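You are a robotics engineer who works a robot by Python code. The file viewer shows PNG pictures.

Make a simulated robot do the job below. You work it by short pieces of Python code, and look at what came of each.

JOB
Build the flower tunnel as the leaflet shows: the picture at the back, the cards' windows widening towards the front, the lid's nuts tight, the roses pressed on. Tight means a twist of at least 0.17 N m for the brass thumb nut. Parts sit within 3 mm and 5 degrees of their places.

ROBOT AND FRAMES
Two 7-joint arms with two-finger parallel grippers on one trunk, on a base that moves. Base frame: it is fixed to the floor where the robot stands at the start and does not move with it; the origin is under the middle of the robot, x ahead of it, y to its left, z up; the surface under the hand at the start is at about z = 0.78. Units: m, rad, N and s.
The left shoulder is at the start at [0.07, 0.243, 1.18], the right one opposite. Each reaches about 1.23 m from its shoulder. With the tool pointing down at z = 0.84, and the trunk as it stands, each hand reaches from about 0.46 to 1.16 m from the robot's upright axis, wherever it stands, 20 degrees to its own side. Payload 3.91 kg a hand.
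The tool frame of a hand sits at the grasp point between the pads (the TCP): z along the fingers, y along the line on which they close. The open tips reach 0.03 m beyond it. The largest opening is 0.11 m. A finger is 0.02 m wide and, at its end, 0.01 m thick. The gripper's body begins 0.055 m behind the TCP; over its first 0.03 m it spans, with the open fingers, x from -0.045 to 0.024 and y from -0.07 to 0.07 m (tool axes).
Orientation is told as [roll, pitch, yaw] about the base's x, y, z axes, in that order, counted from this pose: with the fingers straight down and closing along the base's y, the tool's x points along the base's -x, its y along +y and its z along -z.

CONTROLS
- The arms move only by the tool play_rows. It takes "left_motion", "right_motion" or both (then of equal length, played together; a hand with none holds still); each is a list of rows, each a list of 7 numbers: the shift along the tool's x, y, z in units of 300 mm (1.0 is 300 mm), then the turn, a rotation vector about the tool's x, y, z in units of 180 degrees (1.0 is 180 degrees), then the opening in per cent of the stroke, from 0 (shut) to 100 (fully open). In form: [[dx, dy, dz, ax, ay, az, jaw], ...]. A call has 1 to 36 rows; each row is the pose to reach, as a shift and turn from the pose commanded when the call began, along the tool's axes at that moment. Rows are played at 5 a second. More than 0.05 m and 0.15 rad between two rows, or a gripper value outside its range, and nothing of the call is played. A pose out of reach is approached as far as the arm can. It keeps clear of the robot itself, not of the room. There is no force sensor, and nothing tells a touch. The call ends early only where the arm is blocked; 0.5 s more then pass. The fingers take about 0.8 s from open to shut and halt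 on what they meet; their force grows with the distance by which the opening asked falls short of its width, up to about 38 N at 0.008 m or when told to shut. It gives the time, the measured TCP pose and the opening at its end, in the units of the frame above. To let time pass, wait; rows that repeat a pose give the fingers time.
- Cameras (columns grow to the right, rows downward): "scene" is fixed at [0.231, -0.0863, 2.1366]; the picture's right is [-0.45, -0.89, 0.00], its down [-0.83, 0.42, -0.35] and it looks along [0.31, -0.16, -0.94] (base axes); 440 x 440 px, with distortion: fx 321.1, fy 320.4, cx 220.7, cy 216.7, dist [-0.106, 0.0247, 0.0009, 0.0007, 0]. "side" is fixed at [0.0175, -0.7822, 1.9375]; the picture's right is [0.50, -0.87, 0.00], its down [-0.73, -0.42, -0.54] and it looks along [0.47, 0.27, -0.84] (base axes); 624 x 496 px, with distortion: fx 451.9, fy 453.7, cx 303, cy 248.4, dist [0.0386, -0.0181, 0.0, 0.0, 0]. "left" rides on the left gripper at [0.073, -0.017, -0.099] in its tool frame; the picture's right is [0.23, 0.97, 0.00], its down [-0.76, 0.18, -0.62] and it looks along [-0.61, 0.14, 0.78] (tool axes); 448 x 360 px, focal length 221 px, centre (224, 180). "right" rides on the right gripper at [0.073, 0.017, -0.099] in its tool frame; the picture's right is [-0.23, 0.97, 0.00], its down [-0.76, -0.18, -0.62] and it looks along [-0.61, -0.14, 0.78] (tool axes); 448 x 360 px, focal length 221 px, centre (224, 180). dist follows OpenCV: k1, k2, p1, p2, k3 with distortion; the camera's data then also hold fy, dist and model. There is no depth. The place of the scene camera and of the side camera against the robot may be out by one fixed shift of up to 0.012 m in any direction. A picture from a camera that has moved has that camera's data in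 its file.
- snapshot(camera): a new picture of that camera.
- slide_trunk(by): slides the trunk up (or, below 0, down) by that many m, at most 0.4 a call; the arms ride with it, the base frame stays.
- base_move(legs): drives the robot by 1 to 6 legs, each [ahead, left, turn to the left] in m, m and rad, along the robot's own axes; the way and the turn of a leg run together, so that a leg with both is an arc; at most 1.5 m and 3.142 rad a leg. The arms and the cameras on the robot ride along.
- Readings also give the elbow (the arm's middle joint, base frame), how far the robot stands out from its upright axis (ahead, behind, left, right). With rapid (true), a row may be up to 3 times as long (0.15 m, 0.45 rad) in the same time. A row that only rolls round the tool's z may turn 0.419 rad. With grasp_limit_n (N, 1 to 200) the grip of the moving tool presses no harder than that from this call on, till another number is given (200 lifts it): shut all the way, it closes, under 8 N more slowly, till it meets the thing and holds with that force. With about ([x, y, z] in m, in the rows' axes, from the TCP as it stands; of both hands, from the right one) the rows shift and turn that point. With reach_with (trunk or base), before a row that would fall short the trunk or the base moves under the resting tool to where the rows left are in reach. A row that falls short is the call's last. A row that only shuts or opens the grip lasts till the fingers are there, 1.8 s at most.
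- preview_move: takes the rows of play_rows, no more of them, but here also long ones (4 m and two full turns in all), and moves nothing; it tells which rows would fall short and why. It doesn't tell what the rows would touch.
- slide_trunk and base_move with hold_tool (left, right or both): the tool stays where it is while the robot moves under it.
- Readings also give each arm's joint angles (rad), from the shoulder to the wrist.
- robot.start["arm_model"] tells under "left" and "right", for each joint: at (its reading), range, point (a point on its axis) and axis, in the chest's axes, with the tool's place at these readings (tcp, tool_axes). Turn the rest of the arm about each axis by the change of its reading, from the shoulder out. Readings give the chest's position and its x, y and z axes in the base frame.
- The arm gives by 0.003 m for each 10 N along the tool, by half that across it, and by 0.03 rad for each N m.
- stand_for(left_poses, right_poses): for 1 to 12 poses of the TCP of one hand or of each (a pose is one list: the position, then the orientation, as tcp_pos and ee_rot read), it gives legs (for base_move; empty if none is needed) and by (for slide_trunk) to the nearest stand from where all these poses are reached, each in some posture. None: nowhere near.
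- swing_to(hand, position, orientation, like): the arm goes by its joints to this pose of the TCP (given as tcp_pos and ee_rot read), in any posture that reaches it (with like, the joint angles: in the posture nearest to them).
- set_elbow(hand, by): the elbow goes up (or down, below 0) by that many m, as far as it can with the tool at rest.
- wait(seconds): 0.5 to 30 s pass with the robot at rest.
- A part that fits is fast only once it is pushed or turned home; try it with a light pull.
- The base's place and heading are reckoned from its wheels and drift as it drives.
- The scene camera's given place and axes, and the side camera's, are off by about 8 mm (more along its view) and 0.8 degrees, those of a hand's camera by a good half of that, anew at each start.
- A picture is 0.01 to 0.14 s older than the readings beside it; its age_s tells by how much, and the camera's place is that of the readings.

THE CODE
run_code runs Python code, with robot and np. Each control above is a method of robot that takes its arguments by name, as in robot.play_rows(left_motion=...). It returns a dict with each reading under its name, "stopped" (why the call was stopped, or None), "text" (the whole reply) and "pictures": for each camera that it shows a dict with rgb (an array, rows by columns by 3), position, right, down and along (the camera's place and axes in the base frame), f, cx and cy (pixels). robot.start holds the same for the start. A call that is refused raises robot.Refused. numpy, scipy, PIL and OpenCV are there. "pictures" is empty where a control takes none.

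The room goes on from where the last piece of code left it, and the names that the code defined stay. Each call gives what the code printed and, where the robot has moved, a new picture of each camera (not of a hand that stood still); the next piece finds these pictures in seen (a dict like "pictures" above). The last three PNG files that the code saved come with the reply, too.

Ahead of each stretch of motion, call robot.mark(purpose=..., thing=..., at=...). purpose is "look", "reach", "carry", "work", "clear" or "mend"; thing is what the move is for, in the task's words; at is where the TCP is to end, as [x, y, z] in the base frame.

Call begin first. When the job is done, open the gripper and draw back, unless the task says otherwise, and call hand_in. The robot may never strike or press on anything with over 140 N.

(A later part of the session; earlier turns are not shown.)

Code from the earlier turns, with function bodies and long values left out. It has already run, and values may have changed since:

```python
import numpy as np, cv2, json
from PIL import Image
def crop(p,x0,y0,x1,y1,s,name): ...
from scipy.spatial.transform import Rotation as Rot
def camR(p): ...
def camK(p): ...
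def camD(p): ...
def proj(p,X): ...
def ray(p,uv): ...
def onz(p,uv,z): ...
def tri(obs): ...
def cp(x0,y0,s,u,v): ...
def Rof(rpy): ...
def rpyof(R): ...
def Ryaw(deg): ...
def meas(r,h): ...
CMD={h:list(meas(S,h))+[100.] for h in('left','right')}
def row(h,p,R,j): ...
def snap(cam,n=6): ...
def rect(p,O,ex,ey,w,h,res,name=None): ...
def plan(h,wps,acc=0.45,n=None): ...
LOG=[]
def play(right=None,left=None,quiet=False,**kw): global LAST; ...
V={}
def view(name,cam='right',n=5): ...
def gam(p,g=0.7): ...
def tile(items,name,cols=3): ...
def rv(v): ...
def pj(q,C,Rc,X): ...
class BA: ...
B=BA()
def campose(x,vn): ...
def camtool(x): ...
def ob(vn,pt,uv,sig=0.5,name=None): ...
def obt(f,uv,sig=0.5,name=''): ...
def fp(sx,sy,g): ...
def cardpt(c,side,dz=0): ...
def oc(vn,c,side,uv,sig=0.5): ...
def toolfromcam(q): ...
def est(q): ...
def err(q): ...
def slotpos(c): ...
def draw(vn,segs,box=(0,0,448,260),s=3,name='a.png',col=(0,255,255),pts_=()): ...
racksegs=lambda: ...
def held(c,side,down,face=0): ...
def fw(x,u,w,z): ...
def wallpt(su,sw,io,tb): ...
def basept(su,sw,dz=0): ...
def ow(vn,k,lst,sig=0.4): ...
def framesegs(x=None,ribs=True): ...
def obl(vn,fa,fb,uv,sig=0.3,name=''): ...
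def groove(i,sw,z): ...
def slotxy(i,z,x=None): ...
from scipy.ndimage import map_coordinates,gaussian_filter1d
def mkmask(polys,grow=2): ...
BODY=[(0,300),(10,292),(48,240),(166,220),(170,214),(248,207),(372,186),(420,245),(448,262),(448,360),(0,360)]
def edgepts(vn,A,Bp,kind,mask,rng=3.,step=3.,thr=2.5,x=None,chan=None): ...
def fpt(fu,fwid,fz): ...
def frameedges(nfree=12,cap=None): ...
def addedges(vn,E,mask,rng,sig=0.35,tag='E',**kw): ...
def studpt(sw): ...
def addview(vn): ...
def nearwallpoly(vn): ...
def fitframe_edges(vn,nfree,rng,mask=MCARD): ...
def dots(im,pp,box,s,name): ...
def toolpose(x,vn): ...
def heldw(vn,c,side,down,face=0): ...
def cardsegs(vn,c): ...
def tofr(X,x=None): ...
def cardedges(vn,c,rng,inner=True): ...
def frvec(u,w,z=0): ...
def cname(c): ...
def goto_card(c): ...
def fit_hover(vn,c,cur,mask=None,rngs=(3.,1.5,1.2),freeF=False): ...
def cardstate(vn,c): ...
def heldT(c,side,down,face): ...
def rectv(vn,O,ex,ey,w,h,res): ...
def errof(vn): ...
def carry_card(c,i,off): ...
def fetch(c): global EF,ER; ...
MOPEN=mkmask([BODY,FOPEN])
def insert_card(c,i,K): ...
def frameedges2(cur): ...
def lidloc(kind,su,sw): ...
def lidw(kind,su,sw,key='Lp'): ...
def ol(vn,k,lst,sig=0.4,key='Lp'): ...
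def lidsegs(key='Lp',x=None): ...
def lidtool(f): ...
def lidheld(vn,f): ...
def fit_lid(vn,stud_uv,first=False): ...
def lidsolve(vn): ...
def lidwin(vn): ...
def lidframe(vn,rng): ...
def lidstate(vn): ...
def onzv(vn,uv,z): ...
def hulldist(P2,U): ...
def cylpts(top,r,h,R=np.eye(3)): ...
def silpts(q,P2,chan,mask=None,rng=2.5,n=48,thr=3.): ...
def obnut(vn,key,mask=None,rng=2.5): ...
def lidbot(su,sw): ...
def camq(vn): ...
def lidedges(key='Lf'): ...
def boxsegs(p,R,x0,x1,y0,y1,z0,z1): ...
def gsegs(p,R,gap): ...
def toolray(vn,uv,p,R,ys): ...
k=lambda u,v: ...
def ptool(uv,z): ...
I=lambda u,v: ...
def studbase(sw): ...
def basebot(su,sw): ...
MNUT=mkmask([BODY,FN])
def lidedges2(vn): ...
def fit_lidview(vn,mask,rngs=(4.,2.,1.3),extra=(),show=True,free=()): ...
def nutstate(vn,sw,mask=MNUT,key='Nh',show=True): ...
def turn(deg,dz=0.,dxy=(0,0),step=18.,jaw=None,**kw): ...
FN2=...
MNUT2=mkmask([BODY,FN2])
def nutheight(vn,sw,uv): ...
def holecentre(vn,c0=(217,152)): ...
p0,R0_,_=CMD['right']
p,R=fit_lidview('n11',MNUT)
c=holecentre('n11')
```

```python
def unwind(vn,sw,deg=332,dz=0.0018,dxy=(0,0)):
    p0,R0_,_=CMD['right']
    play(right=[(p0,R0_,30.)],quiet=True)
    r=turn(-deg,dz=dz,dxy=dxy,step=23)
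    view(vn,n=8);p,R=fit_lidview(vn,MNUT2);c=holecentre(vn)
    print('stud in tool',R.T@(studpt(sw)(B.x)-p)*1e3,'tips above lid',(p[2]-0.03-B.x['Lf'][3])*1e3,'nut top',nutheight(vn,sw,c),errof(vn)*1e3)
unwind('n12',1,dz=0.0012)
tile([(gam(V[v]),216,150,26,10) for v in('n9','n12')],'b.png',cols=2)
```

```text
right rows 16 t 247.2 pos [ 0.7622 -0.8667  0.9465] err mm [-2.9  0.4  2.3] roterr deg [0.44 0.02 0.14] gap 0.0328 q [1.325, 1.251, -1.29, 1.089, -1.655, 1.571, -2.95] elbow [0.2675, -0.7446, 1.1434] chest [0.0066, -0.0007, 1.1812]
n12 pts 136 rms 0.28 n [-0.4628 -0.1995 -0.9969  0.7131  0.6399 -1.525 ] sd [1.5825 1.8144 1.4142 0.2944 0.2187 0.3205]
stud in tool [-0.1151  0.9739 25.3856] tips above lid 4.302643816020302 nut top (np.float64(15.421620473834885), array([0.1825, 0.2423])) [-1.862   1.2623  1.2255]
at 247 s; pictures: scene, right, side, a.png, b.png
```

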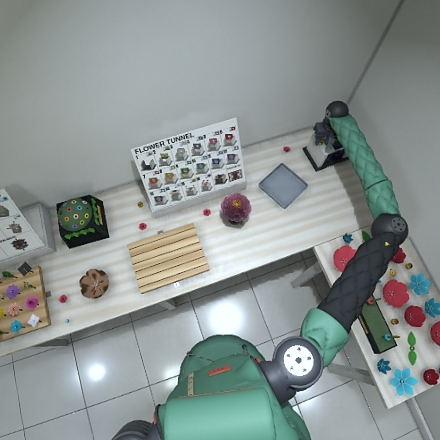

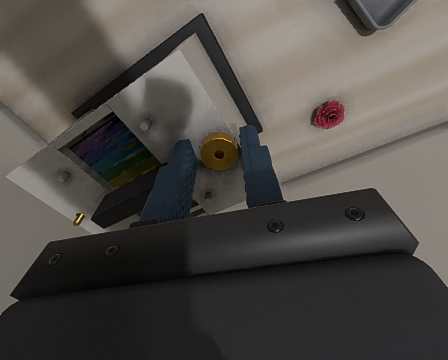

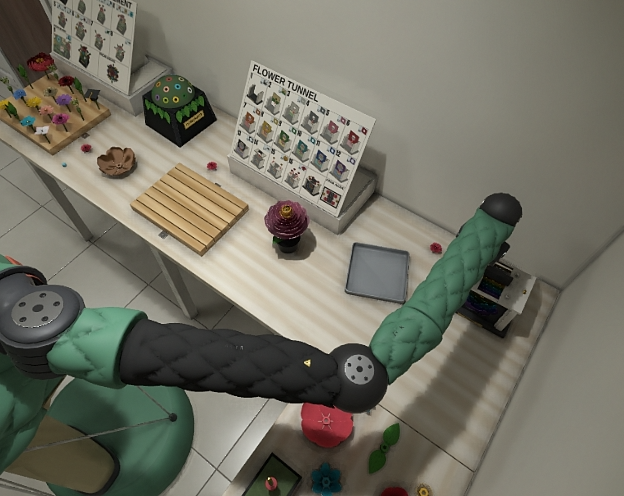

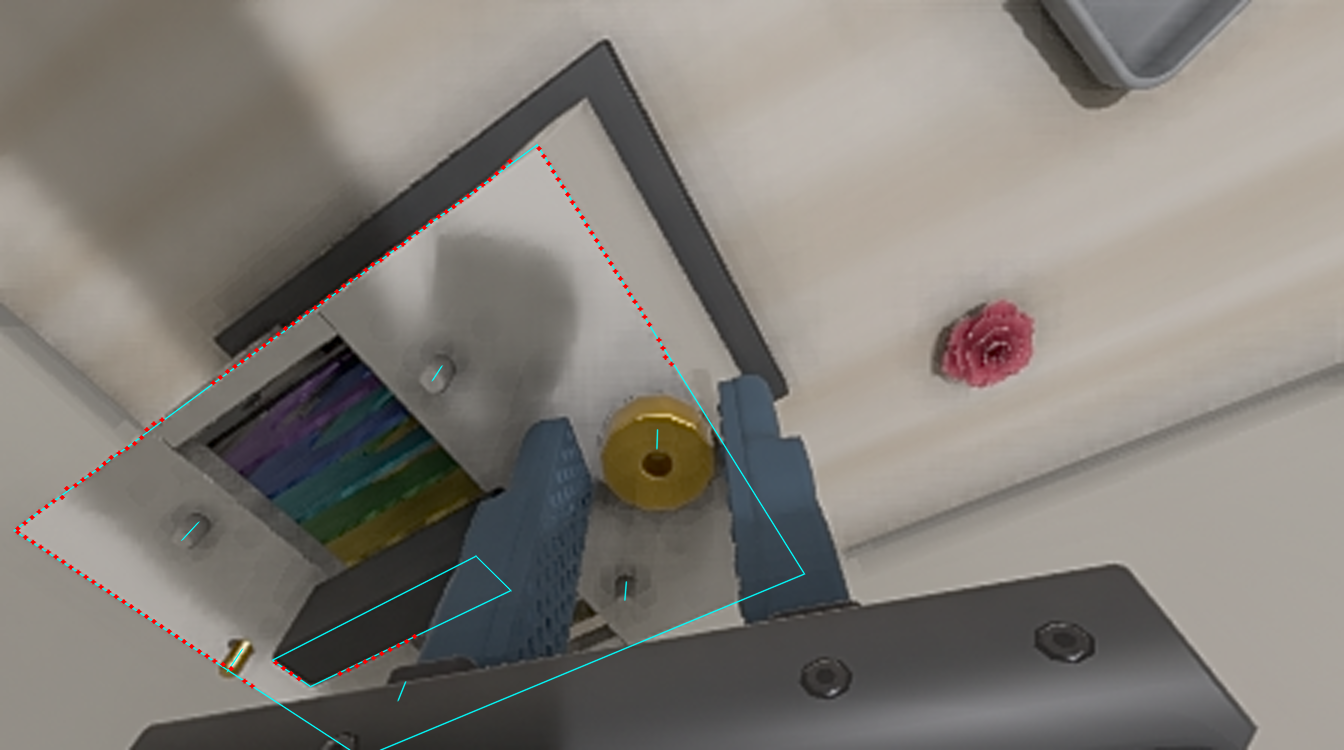

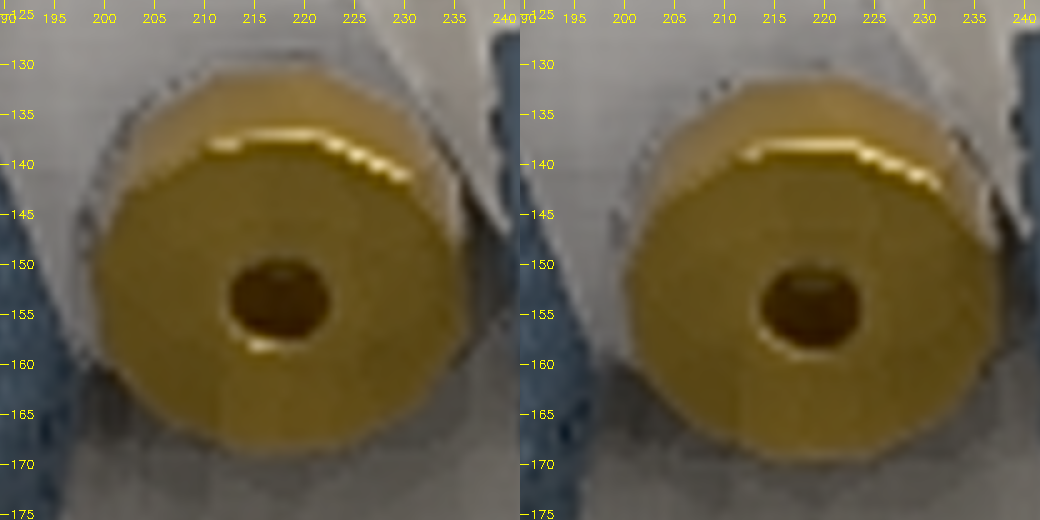

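```python
def holec(vn,X,rad):
    c=pj(V[vn],*campose(B.x,vn),X)[0];g=V[vn]['f32'][...,:2].mean(2)
    for it in range(4):
        n=int(rad*2.2);yy,xx=np.mgrid[int(c[1])-n:int(c[1])+n+1,int(c[0])-n:int(c[0])+n+1];rr=np.hypot(xx-c[0],yy-c[1]);sub=g[yy,xx]
        hi=np.median(sub[(rr>1.6*rad)&(rr<2.1*rad)]);lo=np.percentile(sub[rr<0.7*rad],70);w=np.clip((hi-sub)/(hi-lo),0,1)*(rr<1.5*rad);w=np.clip((w-0.15)/0.7,0,1)
        c=np.array([(w*xx).sum(),(w*yy).sum()])/w.sum()
    return c
vs=['f2','f3','h_lgrey_v','h_dgrey_v','h_pink_v','h_red_v','h_orange_v','h_yellow_v','h_green_v','h_teal_v','h_blue_v','h_purple_v','h_black_v','o_black','o_teal','o_red']
for vn,cur in(('o_black',0),('o_teal',3),('f5',11),('o_green',4),('o_yellow',5),('o_purple',1)):
    fit_hover(vn,None,cur,MOPEN,rngs=(4.,3.,1.5,1.2))
vs+=['f5','o_green','o_yellow','o_purple']
ob_=[]
for vn in vs:
    C,Rc=campose(B.x,vn);dep=(B.x['nutR']-C)@Rc[2];ob_.append((camq(vn),holec(vn,B.x['nutR'],221*0.0036/dep)))
X,res=tri(ob_);print(X,np.array(res).tolist())
tile([(gam(V['r1']),8,214,8,30),(gam(V['right0']),123,155,8,30),(gam(V['side0']),450,323,8,30)],'a.png')
tile([(gam(V[v],0.45),int(c[0]),int(c[1]),9,26) for v in('n5','n9','n12') for c in[holecentre(v)]],'b.png')
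```

```text
o_black pts 181 rms 0.63 n [-1.3892 -6.4013  1.4695 -0.1039 -0.2267  0.1908] sd [1.6872 1.3358 0.8634 0.1843 0.2226 0.1756]
o_teal pts 195 rms 0.62 n [ 0.5996 -1.1217 -0.8239  0.9907 -0.6388  0.2706] sd [1.3517 1.1919 0.6512 0.1689 0.1799 0.1206]
f5 pts 235 rms 0.44 n [-0.4154  1.4644 -1.5556  0.3519  0.0499  0.0109] sd [0.8425 1.0739 0.6555 0.1222 0.1026 0.1468]
o_green pts 181 rms 0.64 n [-0.4452 -1.4825 -0.2929 -0.1037 -0.6226 -0.465 ] sd [1.3605 1.1861 0.676  0.1684 0.1814 0.1187]
o_yellow pts 178 rms 0.54 n [ 0.0714 -1.4745  2.3458 -0.0373  0.0232  1.6063] sd [1.3656 1.2087 0.7268 0.1679 0.1806 0.125 ]
o_purple pts 187 rms 0.63 n [-1.1174 -3.5834  0.1823 -0.4449  0.1792 -0.3345] sd [1.5428 1.3113 0.7788 0.1821 0.2032 0.1473]
[ 0.6498 -0.8907  0.7925] [[0.2, -0.0], [0.3, -0.1], [0.0, 0.0], [-0.0, -0.0], [-0.1, -0.0], [0.0, -0.1], [0.1, 0.1], [-0.0, -0.0], [0.1, -0.0], [0.0, 0.2], [0.1, -0.1], [0.1, -0.1], [0.2, -0.1], [-0.7, 0.0], [0.1, 0.2], [-0.1, -0.0], [0.0, -0.1], [-0.0, 0.3], [-0.2, 0.1], [-0.3, -0.2]]
at 247 s; pictures: a.png, b.png
```

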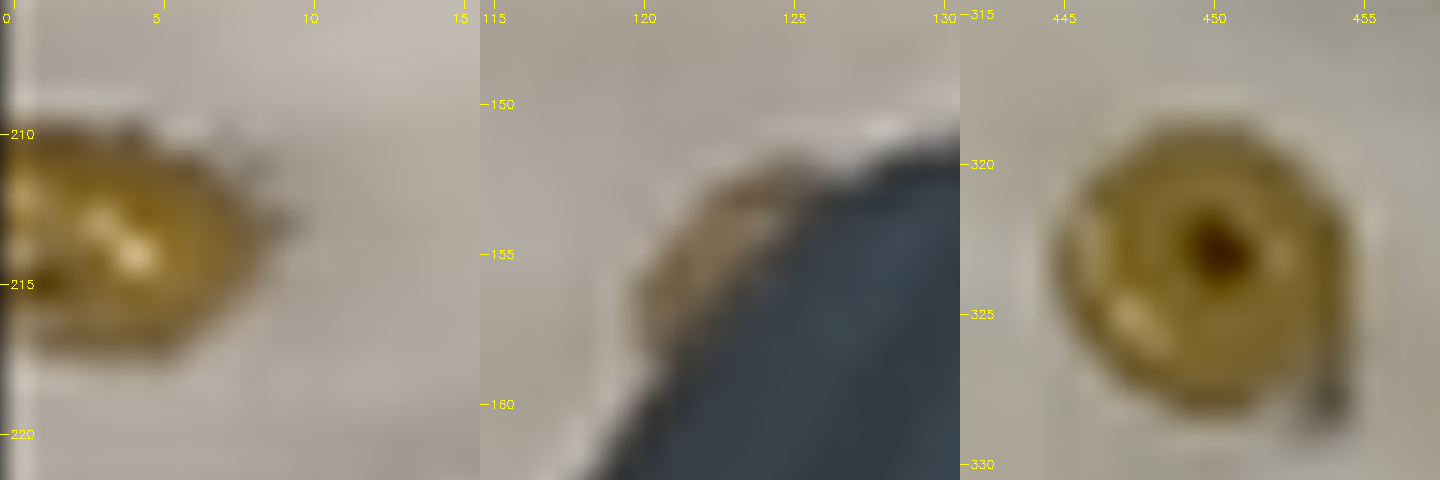

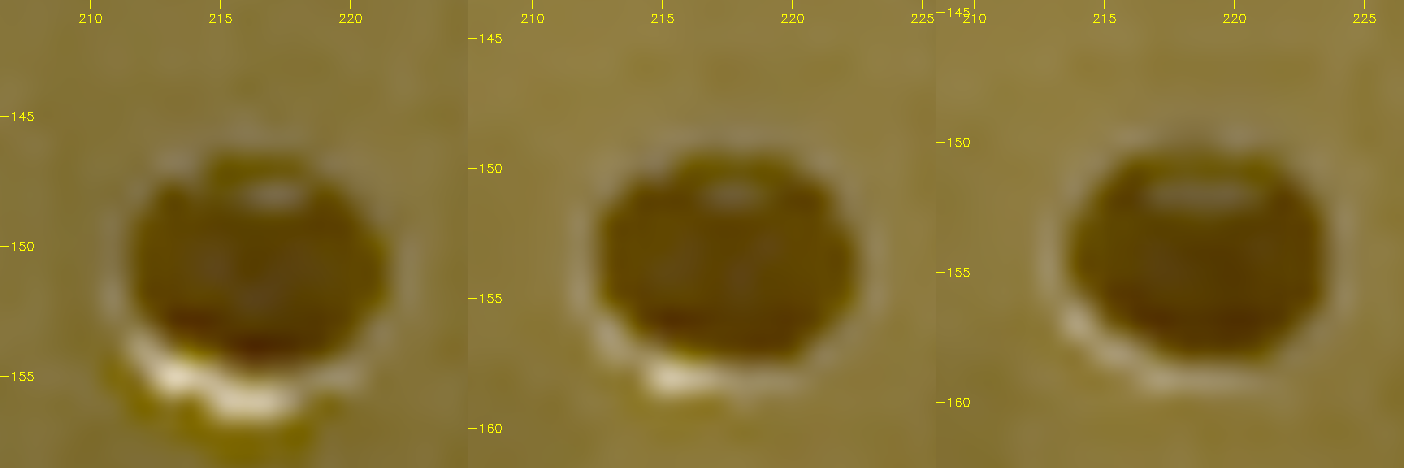

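```python
def nutphase(vn,ztop=None,plot=False):
    q=V[vn];c,Rct=camtool(B.x);hc=holecentre(vn)
    ztop=ztop or 0.020;X0=ptool(hc,ztop);out=[]
    g=q['f32']@np.array([0.5,0.5,-1.]);gl=q['f32'].mean(2)
    for name,th,z in(('far',np.radians(np.arange(122,240,3.)),ztop+0.0008),('near',np.radians(np.arange(-50,52,3.)),ztop+0.0095)):
        rs=np.arange(0.009,0.0151,0.00005);rad=[]
        for a in th:
            Pn=np.c_[X0[0]+rs*np.cos(a),X0[1]+rs*np.sin(a),np.full(len(rs),z)];uv=pj(q,c,Rct,Pn)
            pr=map_coordinates(g,[uv[:,1],uv[:,0]],order=3,mode='nearest');d=-gaussian_filter1d(pr,7,order=1);d[:20]=d[-15:]=-9
            i=np.argmax(d);lo,hi=max(i-14,0),i+15;w=np.clip(d[lo:hi]-0.3*d[i],0,None);rad.append((w*rs[lo:hi]).sum()/w.sum())
        rad=np.array(rad);A=np.c_[np.ones(len(th)),np.cos(th),np.sin(th),np.cos(2*th),np.cos(12*th),np.sin(12*th)]
        co=np.linalg.lstsq(A,rad,rcond=None)[0];out.append((name,round(np.degrees(np.arctan2(co[5],co[4]))/12%30,1),round(np.hypot(co[4],co[5])*1e3,3),round(np.std(rad-A@co)*1e3,3)))
    return out
for vn in('n2','n3','n4','n5','n6','n7','n8','n9','n10','n11','n12'): print(vn,[(a,float(b),float(c),float(d)) for a,b,c,d in nutphase(vn)])
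```

```text
n2 [('far', 22.4, 0.048, 0.059), ('near', 26.7, 0.091, 0.406)]
n3 [('far', 22.2, 0.104, 0.088), ('near', 20.1, 0.151, 0.158)]
n4 [('far', 22.2, 0.147, 0.097), ('near', 18.9, 0.17, 0.037)]
n5 [('far', 22.0, 0.199, 0.096), ('near', 20.6, 0.139, 0.046)]
n6 [('far', 22.0, 0.178, 0.095), ('near', 24.8, 0.154, 0.216)]
n7 [('far', 23.9, 0.086, 0.09), ('near', 20.5, 0.203, 0.158)]
n8 [('far', 21.6, 0.134, 0.073), ('near', 21.4, 0.107, 0.044)]
n9 [('far', 26.3, 0.14, 0.054), ('near', 23.5, 0.142, 0.034)]
n10 [('far', 23.7, 0.326, 0.245), ('near', 21.7, 0.17, 0.058)]
n11 [('far', 22.9, 0.296, 0.209), ('near', 20.6, 0.136, 0.032)]
n12 [('far', 24.9, 0.121, 0.031), ('near', 22.5, 0.138, 0.046)]
at 247 s; pictures: none, as the robot has not moved
```

```python
def ph(vn): 
    o=nutphase(vn);print(vn,'phase',[(float(b),float(c)) for a,b,c,d in o]);return o
def chk(vn,sw,mask=MNUT,show=True):
    view(vn,n=8);p,R=fit_lidview(vn,mask,show=show);c=holecentre(vn)
    print('  nut top %.2f'%nutheight(vn,sw,c)[0],'hole',c.round(2),'tips %.2f'%((p[2]-0.03-B.x['Lf'][3])*1e3),'err',(errof(vn)*1e3).round(1),'yaw lag',np.degrees(Rot.from_matrix(R@V[vn]['cmd'][1].T).as_rotvec()).round(2));return ph(vn)
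p0,R0_,_=CMD['right']
play(right=[(p0+[0.0003,0.0004,0],R0_,30.),(p0+[0.0003,0.0004,0],R0_,0.)],grasp_limit_n=12)
view('n13',n=6);ph('n13')
r=turn(105,dz=-0.0005,step=18);chk('n14',1)
tile([(gam(V[v]),216,150,26,10) for v in('n13','n14')],'b.png',cols=2)
```

```text
right rows 2 t 248.7 pos [ 0.7613 -0.8658  0.9469] err mm [-4.1  0.9  2.7] roterr deg [ 0.26  0.02 -0.03] gap 0.0241 q [1.323, 1.251, -1.29, 1.094, -1.656, 1.571, -2.944] elbow [0.2675, -0.7446, 1.1434] chest [0.0067, -0.0008, 1.1812]
n13 phase [(23.5, 0.174), (22.5, 0.117)]
right rows 7 t 250.5 pos [ 0.7632 -0.8644  0.9457] err mm [-2.2  2.3  2. ] roterr deg [-0.18 -0.44 -0.17] gap 0.0243 q [1.326, 1.253, -1.286, 1.098, -1.663, 1.569, -1.105] elbow [0.2714, -0.7454, 1.1391] chest [0.0076, -0.0015, 1.1782]
n14 pts 76 rms 0.19 n [ 0.0486 -0.7173  0.3967  1.0242  0.0734 -0.0302] sd [1.9107 1.915  1.6861 0.3111 0.3737 0.869 ]
  nut top 15.14 hole [216.77 154.22] tips 4.91 err [-1.8  2.4  2.3] yaw lag [-0.23 -0.34 -0.26]
n14 phase [(20.8, 0.197), (22.4, 0.183)]
at 250 s; pictures: scene, right, side, a.png, b.png
```

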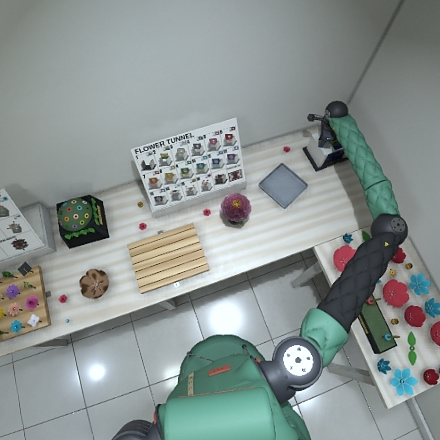

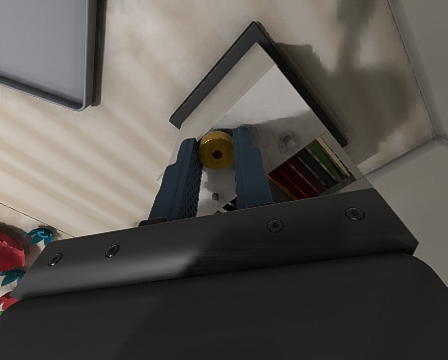

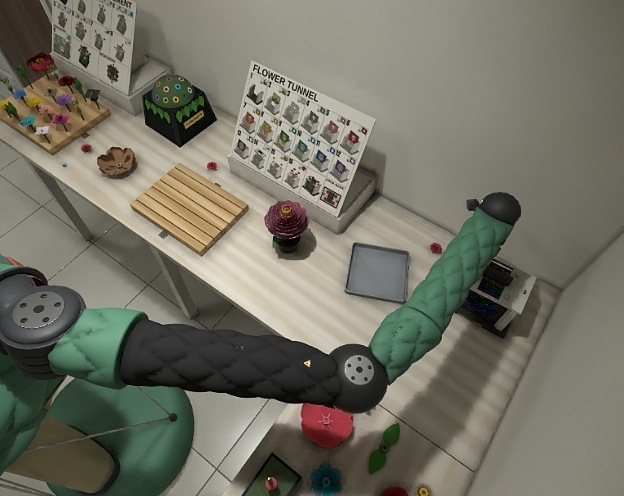

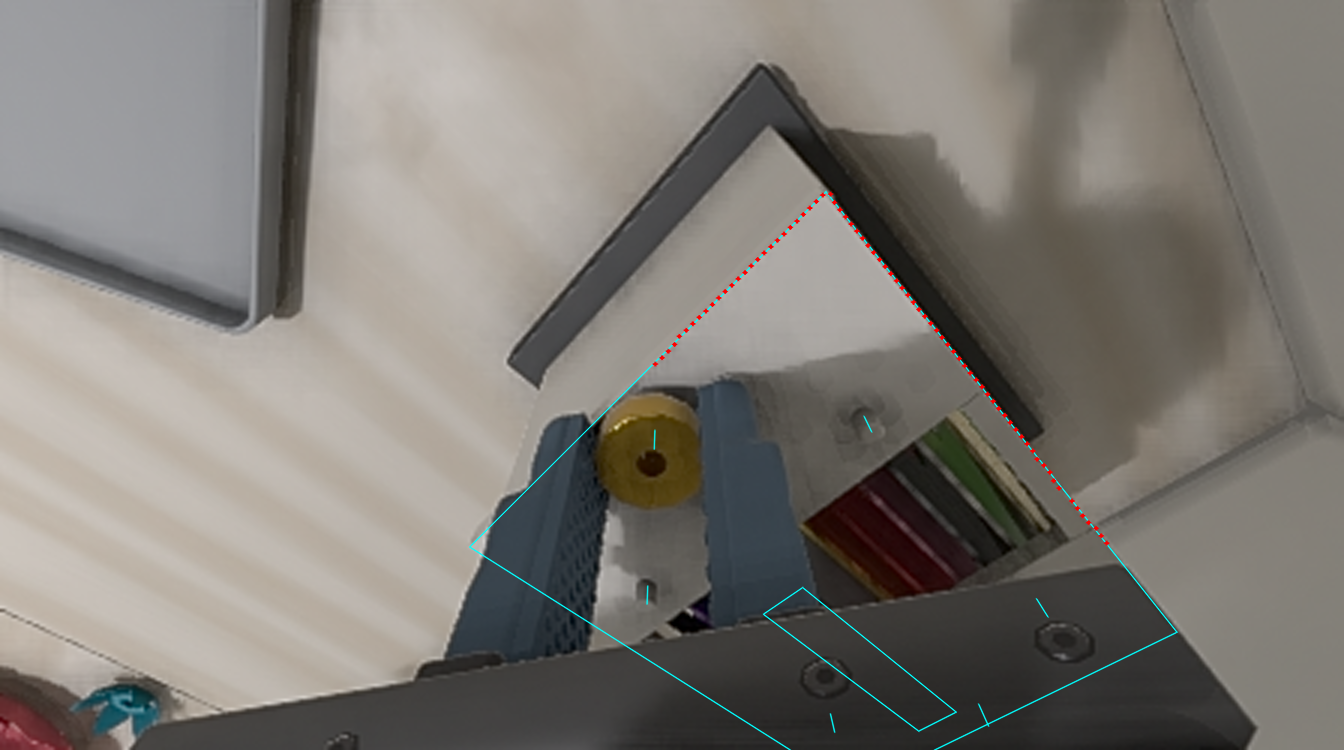

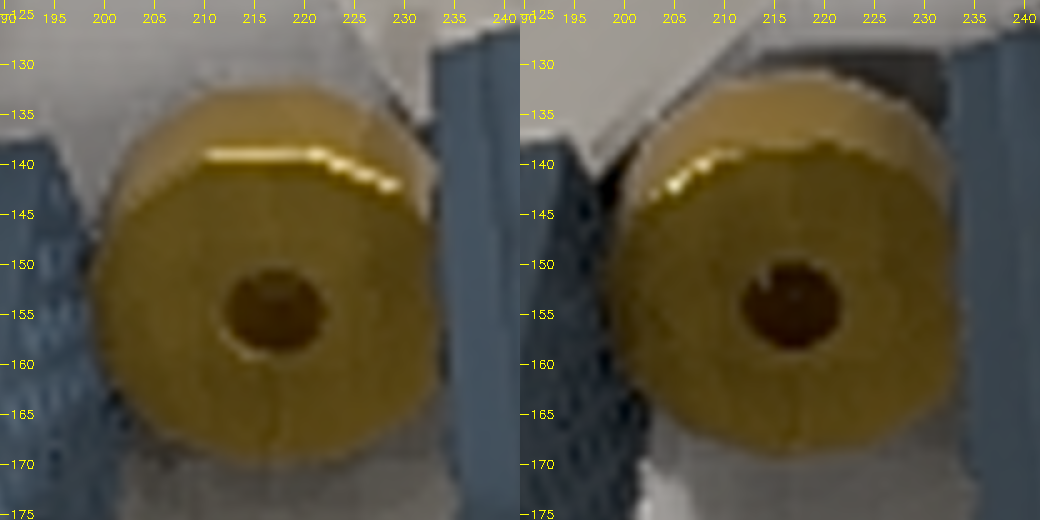

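```python
r=turn(105,dz=-0.0004,step=18);chk('n15',1)
tile([(gam(V[v]),216,150,26,10) for v in('n14','n15')],'b.png',cols=2)
```

```text
right rows 7 t 252.2 pos [ 0.7635 -0.8638  0.9453] err mm [-1.9  2.9  2. ] roterr deg [0.13 0.03 0.14] gap 0.0227 q [1.321, 1.251, -1.285, 1.093, -1.662, 1.573, 0.719] elbow [0.2707, -0.746, 1.1415] chest [0.0064, -0.001, 1.1794]
n15 pts 177 rms 0.4 n [ 3.5229  3.7867  4.8363  0.0045  0.0246 -0.3974] sd [1.6874 1.4929 1.5329 0.2163 0.2338 0.2045]
  nut top 14.36 hole [216.36 152.56] tips 4.52 err [-2.1  2.3  2.3] yaw lag [0.21 0.15 0.3 ]
n15 phase [(6.7, 0.078), (6.4, 0.103)]
at 252 s; pictures: scene, right, side, a.png, b.png
```

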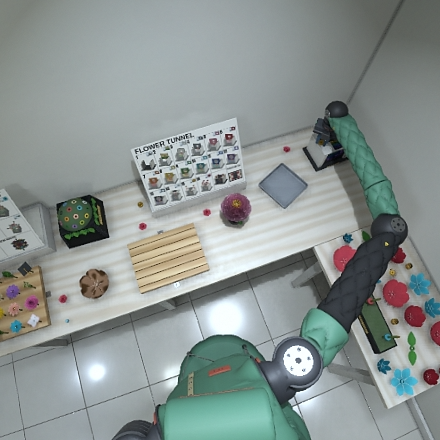

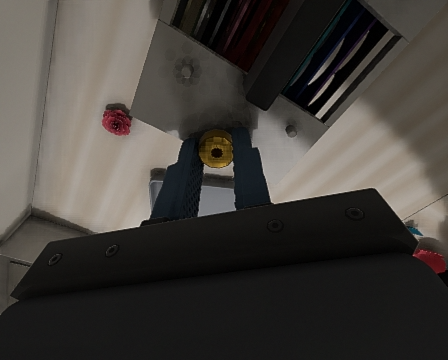

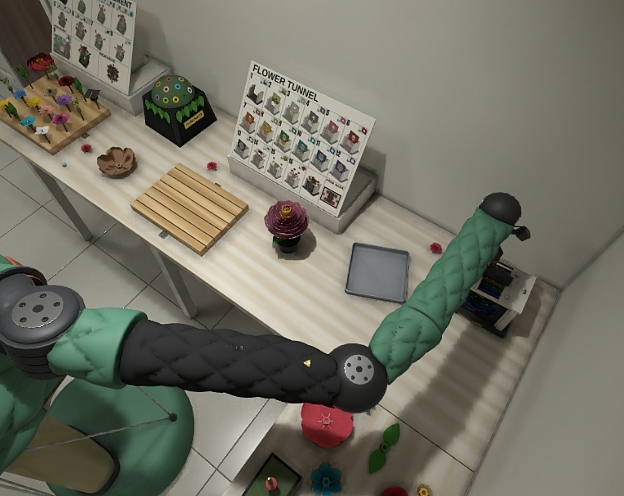

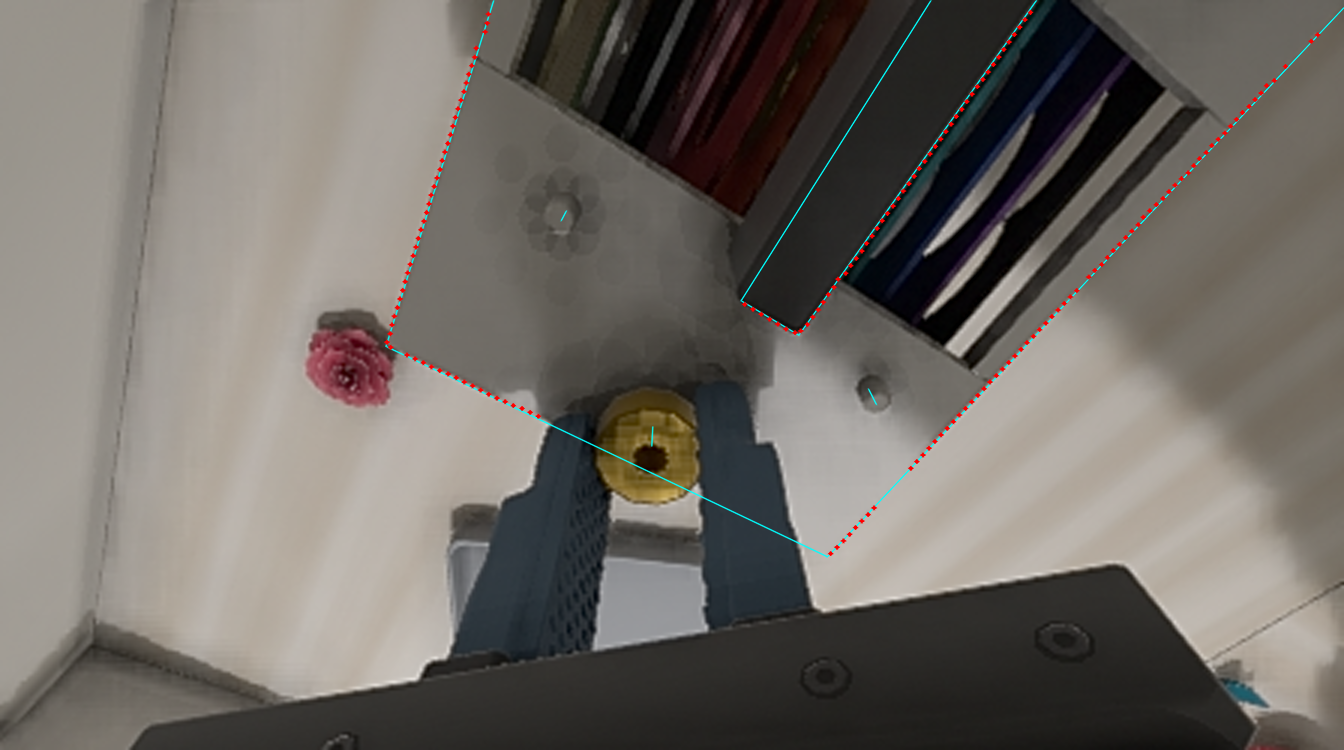

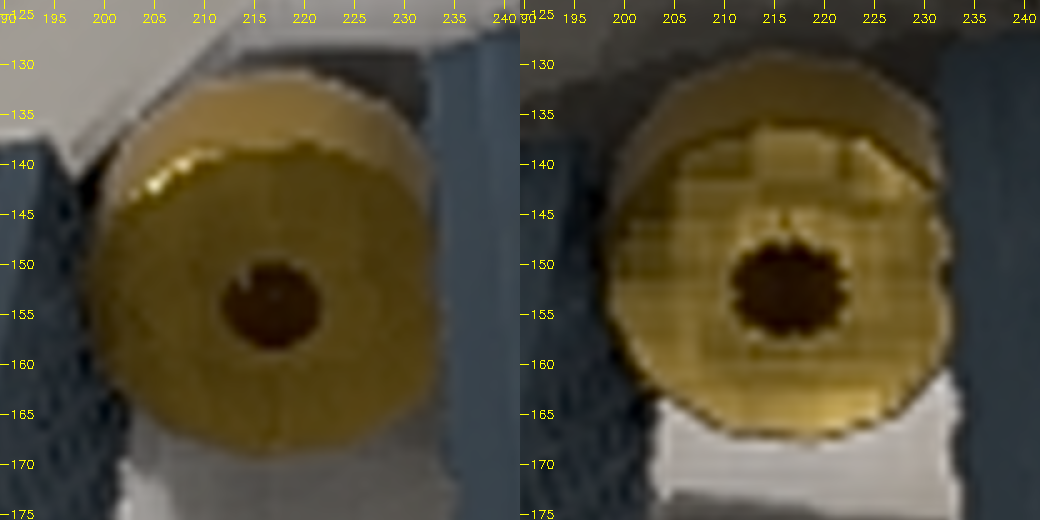

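```python
p0,R0_,_=CMD['right']
rows=[(p0,R0_,0.)]+[(p0+[0,0,-0.0002*a],rv([0,0,-np.radians(a)*7.])@R0_,0.) for a in(0.5,1.5,2.5,3)]
play(right=rows,grasp_limit_n=200);chk('n16',1)
tile([(gam(V[v]),216,150,26,10) for v in('n15','n16')],'b.png',cols=2)
view('side6','side',6)
def fixdiff(a,b,box,s,name):
    x0,y0,x1,y1=box;A,Bq=[cv2.resize(gam(V[v])[y0:y1,x0:x1],None,fx=s,fy=s,interpolation=cv2.INTER_CUBIC) for v in(a,b)]
    Image.fromarray(np.hstack([A,Bq])).save(name)
draw('side6',framesegs(ribs=False)+lidsegs('Lf')[:4],box=(430,240,545,345),s=8,name='c.png');
```

```text
right rows 5 t 253.5 pos [ 0.7638 -0.8636  0.9453] err mm [-1.6  3.1  2.6] roterr deg [ 0.02 -0.05  0.17] gap 0.0224 q [1.312, 1.25, -1.271, 1.093, -1.667, 1.576, 1.086] elbow [0.2688, -0.7427, 1.139] chest [0.0064, -0.001, 1.1794]
n16 pts 152 rms 0.46 n [ 2.6465  5.4298  3.3336  1.3385 -0.983  -0.2827] sd [1.6592 1.4687 1.5161 0.2086 0.2192 0.205 ]
  nut top 14.23 hole [216.46 152.42] tips 4.61 err [-1.6  2.5  3. ] yaw lag [0.14 0.27 0.34]
n16 phase [(29.9, 0.028), (6.6, 0.117)]
at 253 s; pictures: scene, right, side, a.png, b.png, c.png
```

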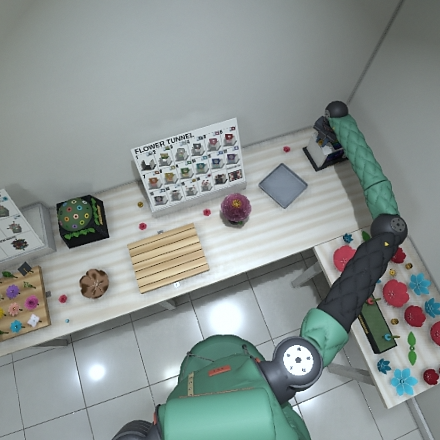

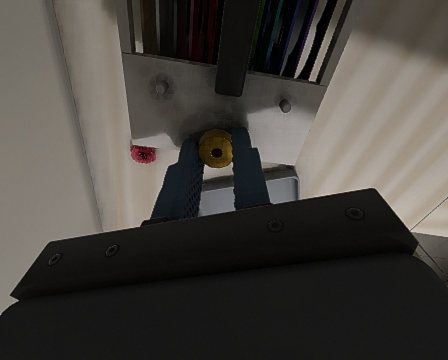

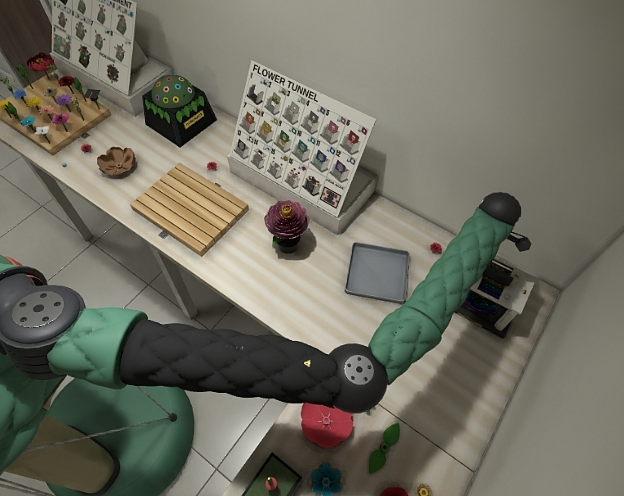

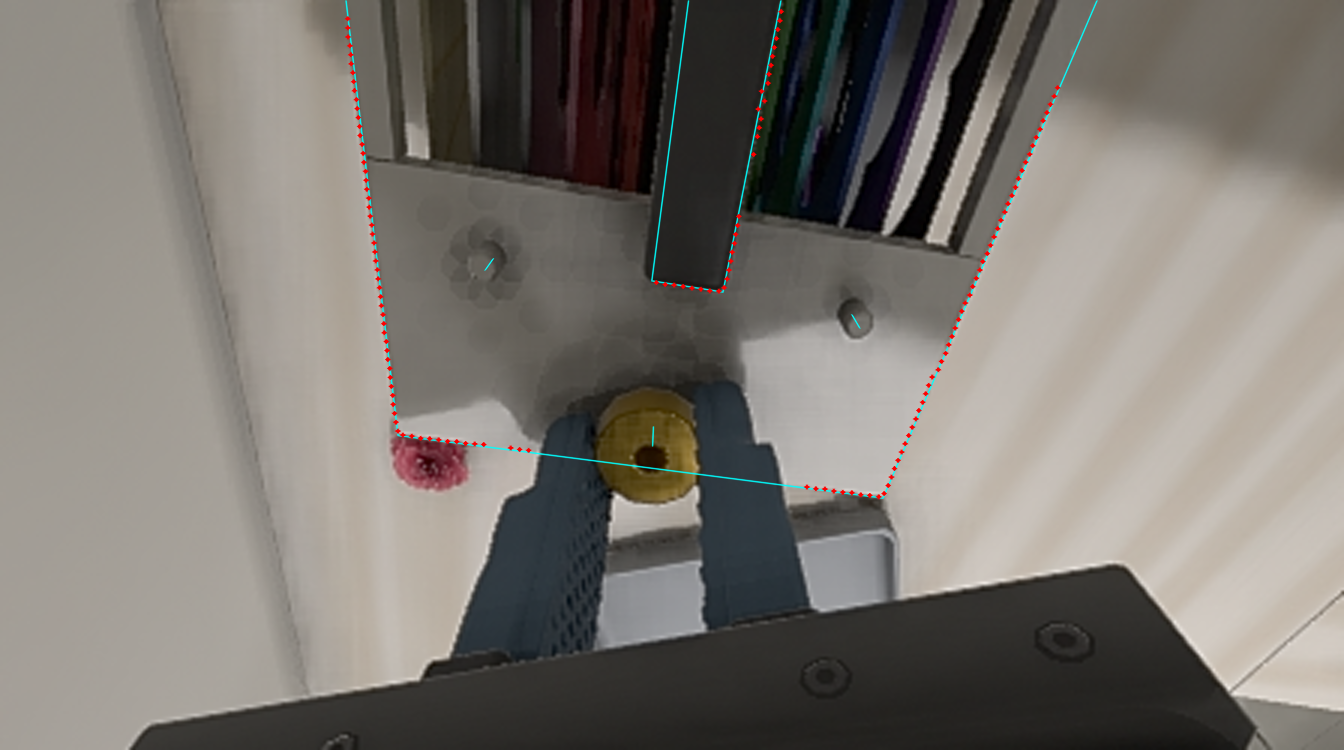

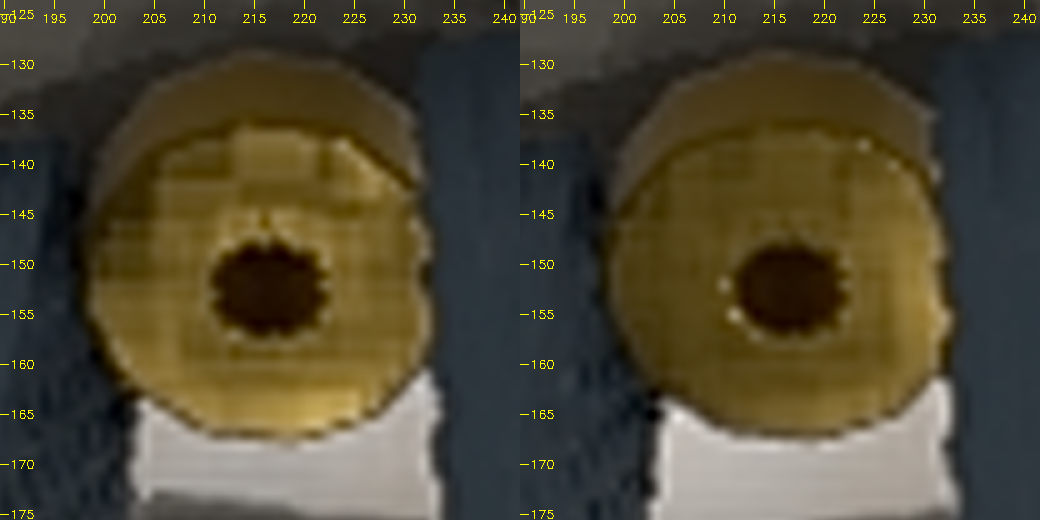

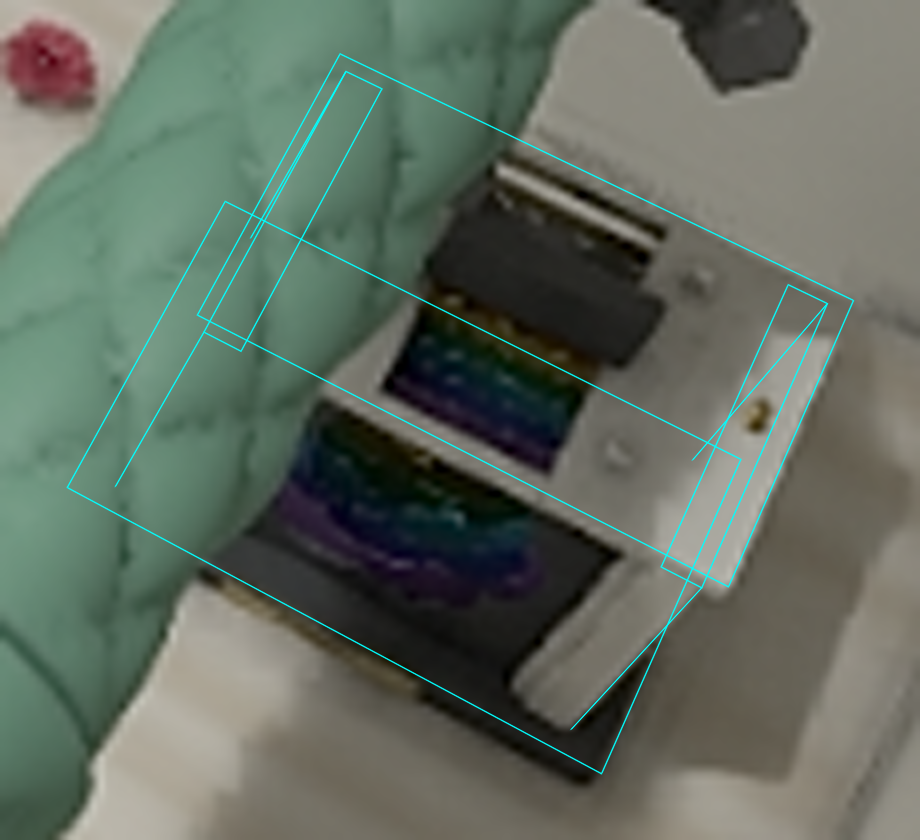

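```python
r=turn(38,dz=-0.0001,step=10);chk('n17',1)
tile([(gam(V[v]),216,150,26,10) for v in('n16','n17')],'b.png',cols=2)
```

```text
right rows 5 t 254.8 pos [ 0.7629 -0.8649  0.9452] err mm [-2.5  1.8  2.6] roterr deg [-0.02 -0.05  0.02] gap 0.0224 q [1.295, 1.246, -1.244, 1.091, -1.677, 1.581, 1.749] elbow [0.2712, -0.7443, 1.1373] chest [0.0066, -0.0008, 1.1794]
n17 pts 167 rms 0.34 n [ 2.7192 -2.1326 -2.978   0.0835  0.2247 -1.1388] sd [1.6662 1.5286 1.5584 0.2177 0.2307 0.2045]
  nut top 14.75 hole [216.36 152.81] tips 4.62 err [-1.5  2.5  3.1] yaw lag [ 0.13 -0.21 -0.11]
n17 phase [(27.6, 0.082), (5.0, 0.048)]
at 255 s; pictures: scene, right, side, a.png, b.png
```

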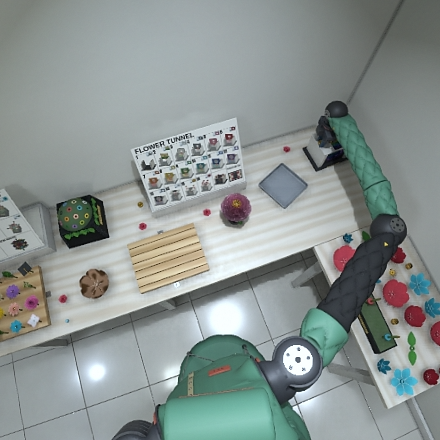

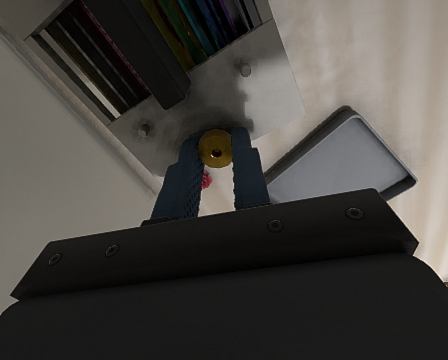

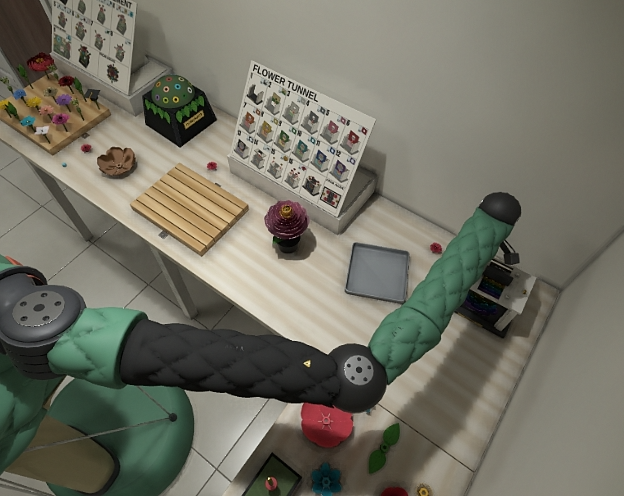

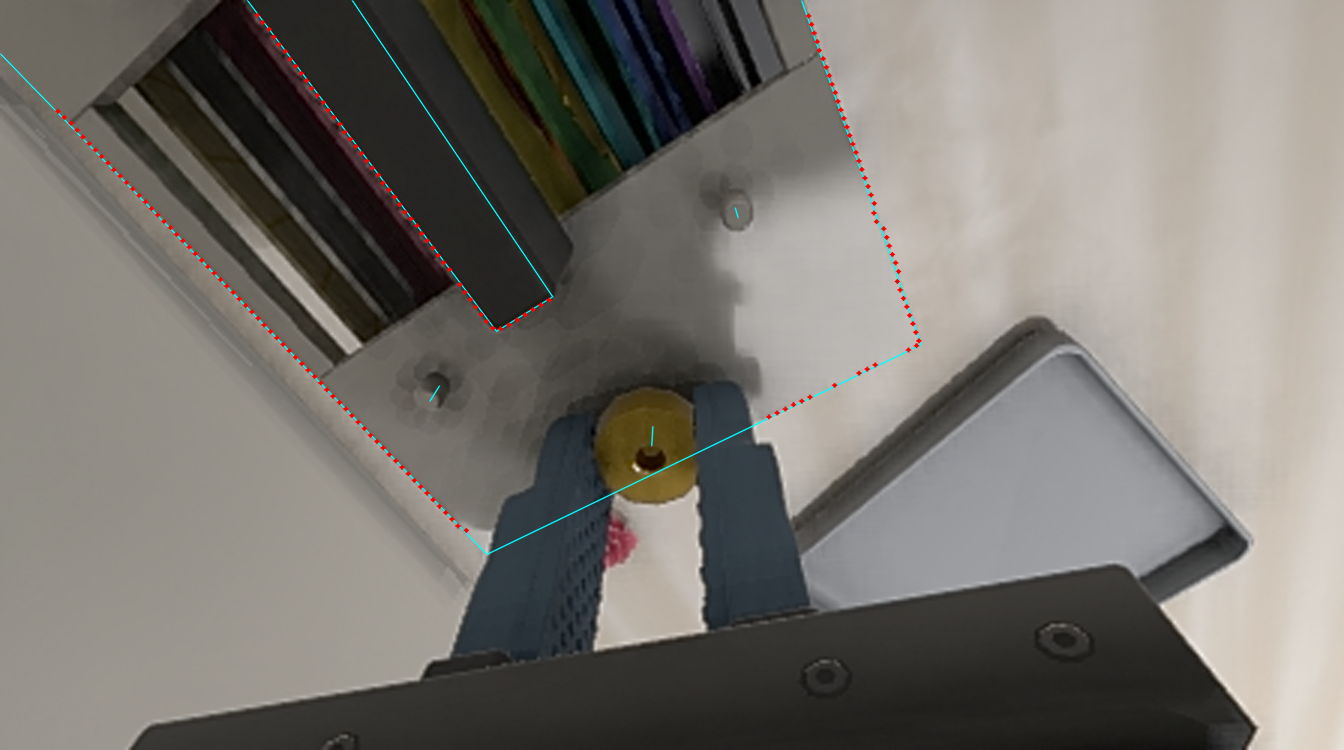

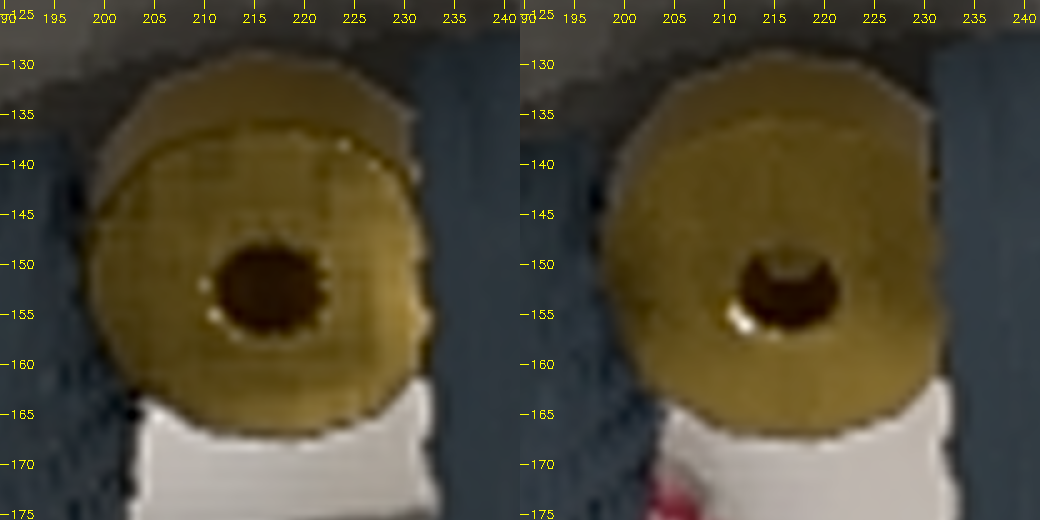

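```python
r=turn(30,dz=-0.0001,step=10);chk('n18',1)
tile([(gam(V[v]),216,150,26,10) for v in('n17','n18')],'b.png',cols=2)
for l in LOG[-6:]: print(np.degrees(rpyof(l[2])[2]).round(2),np.degrees(rpyof(l[4])[2]).round(2),l[5],np.degrees(l[6][6]).round(2))
```

```text
right rows 4 t 255.9 pos [ 0.7632 -0.8651  0.9451] err mm [-2.2  1.6  2.6] roterr deg [-0.05 -0.12  0.11] gap 0.0224 q [1.325, 1.25, -1.283, 1.093, -1.665, 1.576, 2.274] elbow [0.2711, -0.7443, 1.1383] chest [0.0081, -0.0006, 1.177]
n18 pts 149 rms 0.39 n [ 1.2595 -2.6506 -1.8092  0.9849  0.6469 -1.6849] sd [1.7842 1.5952 1.3057 0.2224 0.2906 0.1531]
  nut top 14.63 hole [216.32 152.47] tips 3.89 err [-0.7  2.9  2.5] yaw lag [-0.07 -0.2   0.04]
n18 phase [(25.1, 0.121), (5.8, 0.068)]
-21.0 -21.03 0.0241 -168.68
-126.0 -126.17 0.0243 -63.31
129.0 129.14 0.0227 41.2
108.0 108.17 0.0224 62.22
70.0 70.02 0.0224 100.21
40.0 40.11 0.0224 130.29
at 256 s; pictures: scene, right, side, a.png, b.png
```

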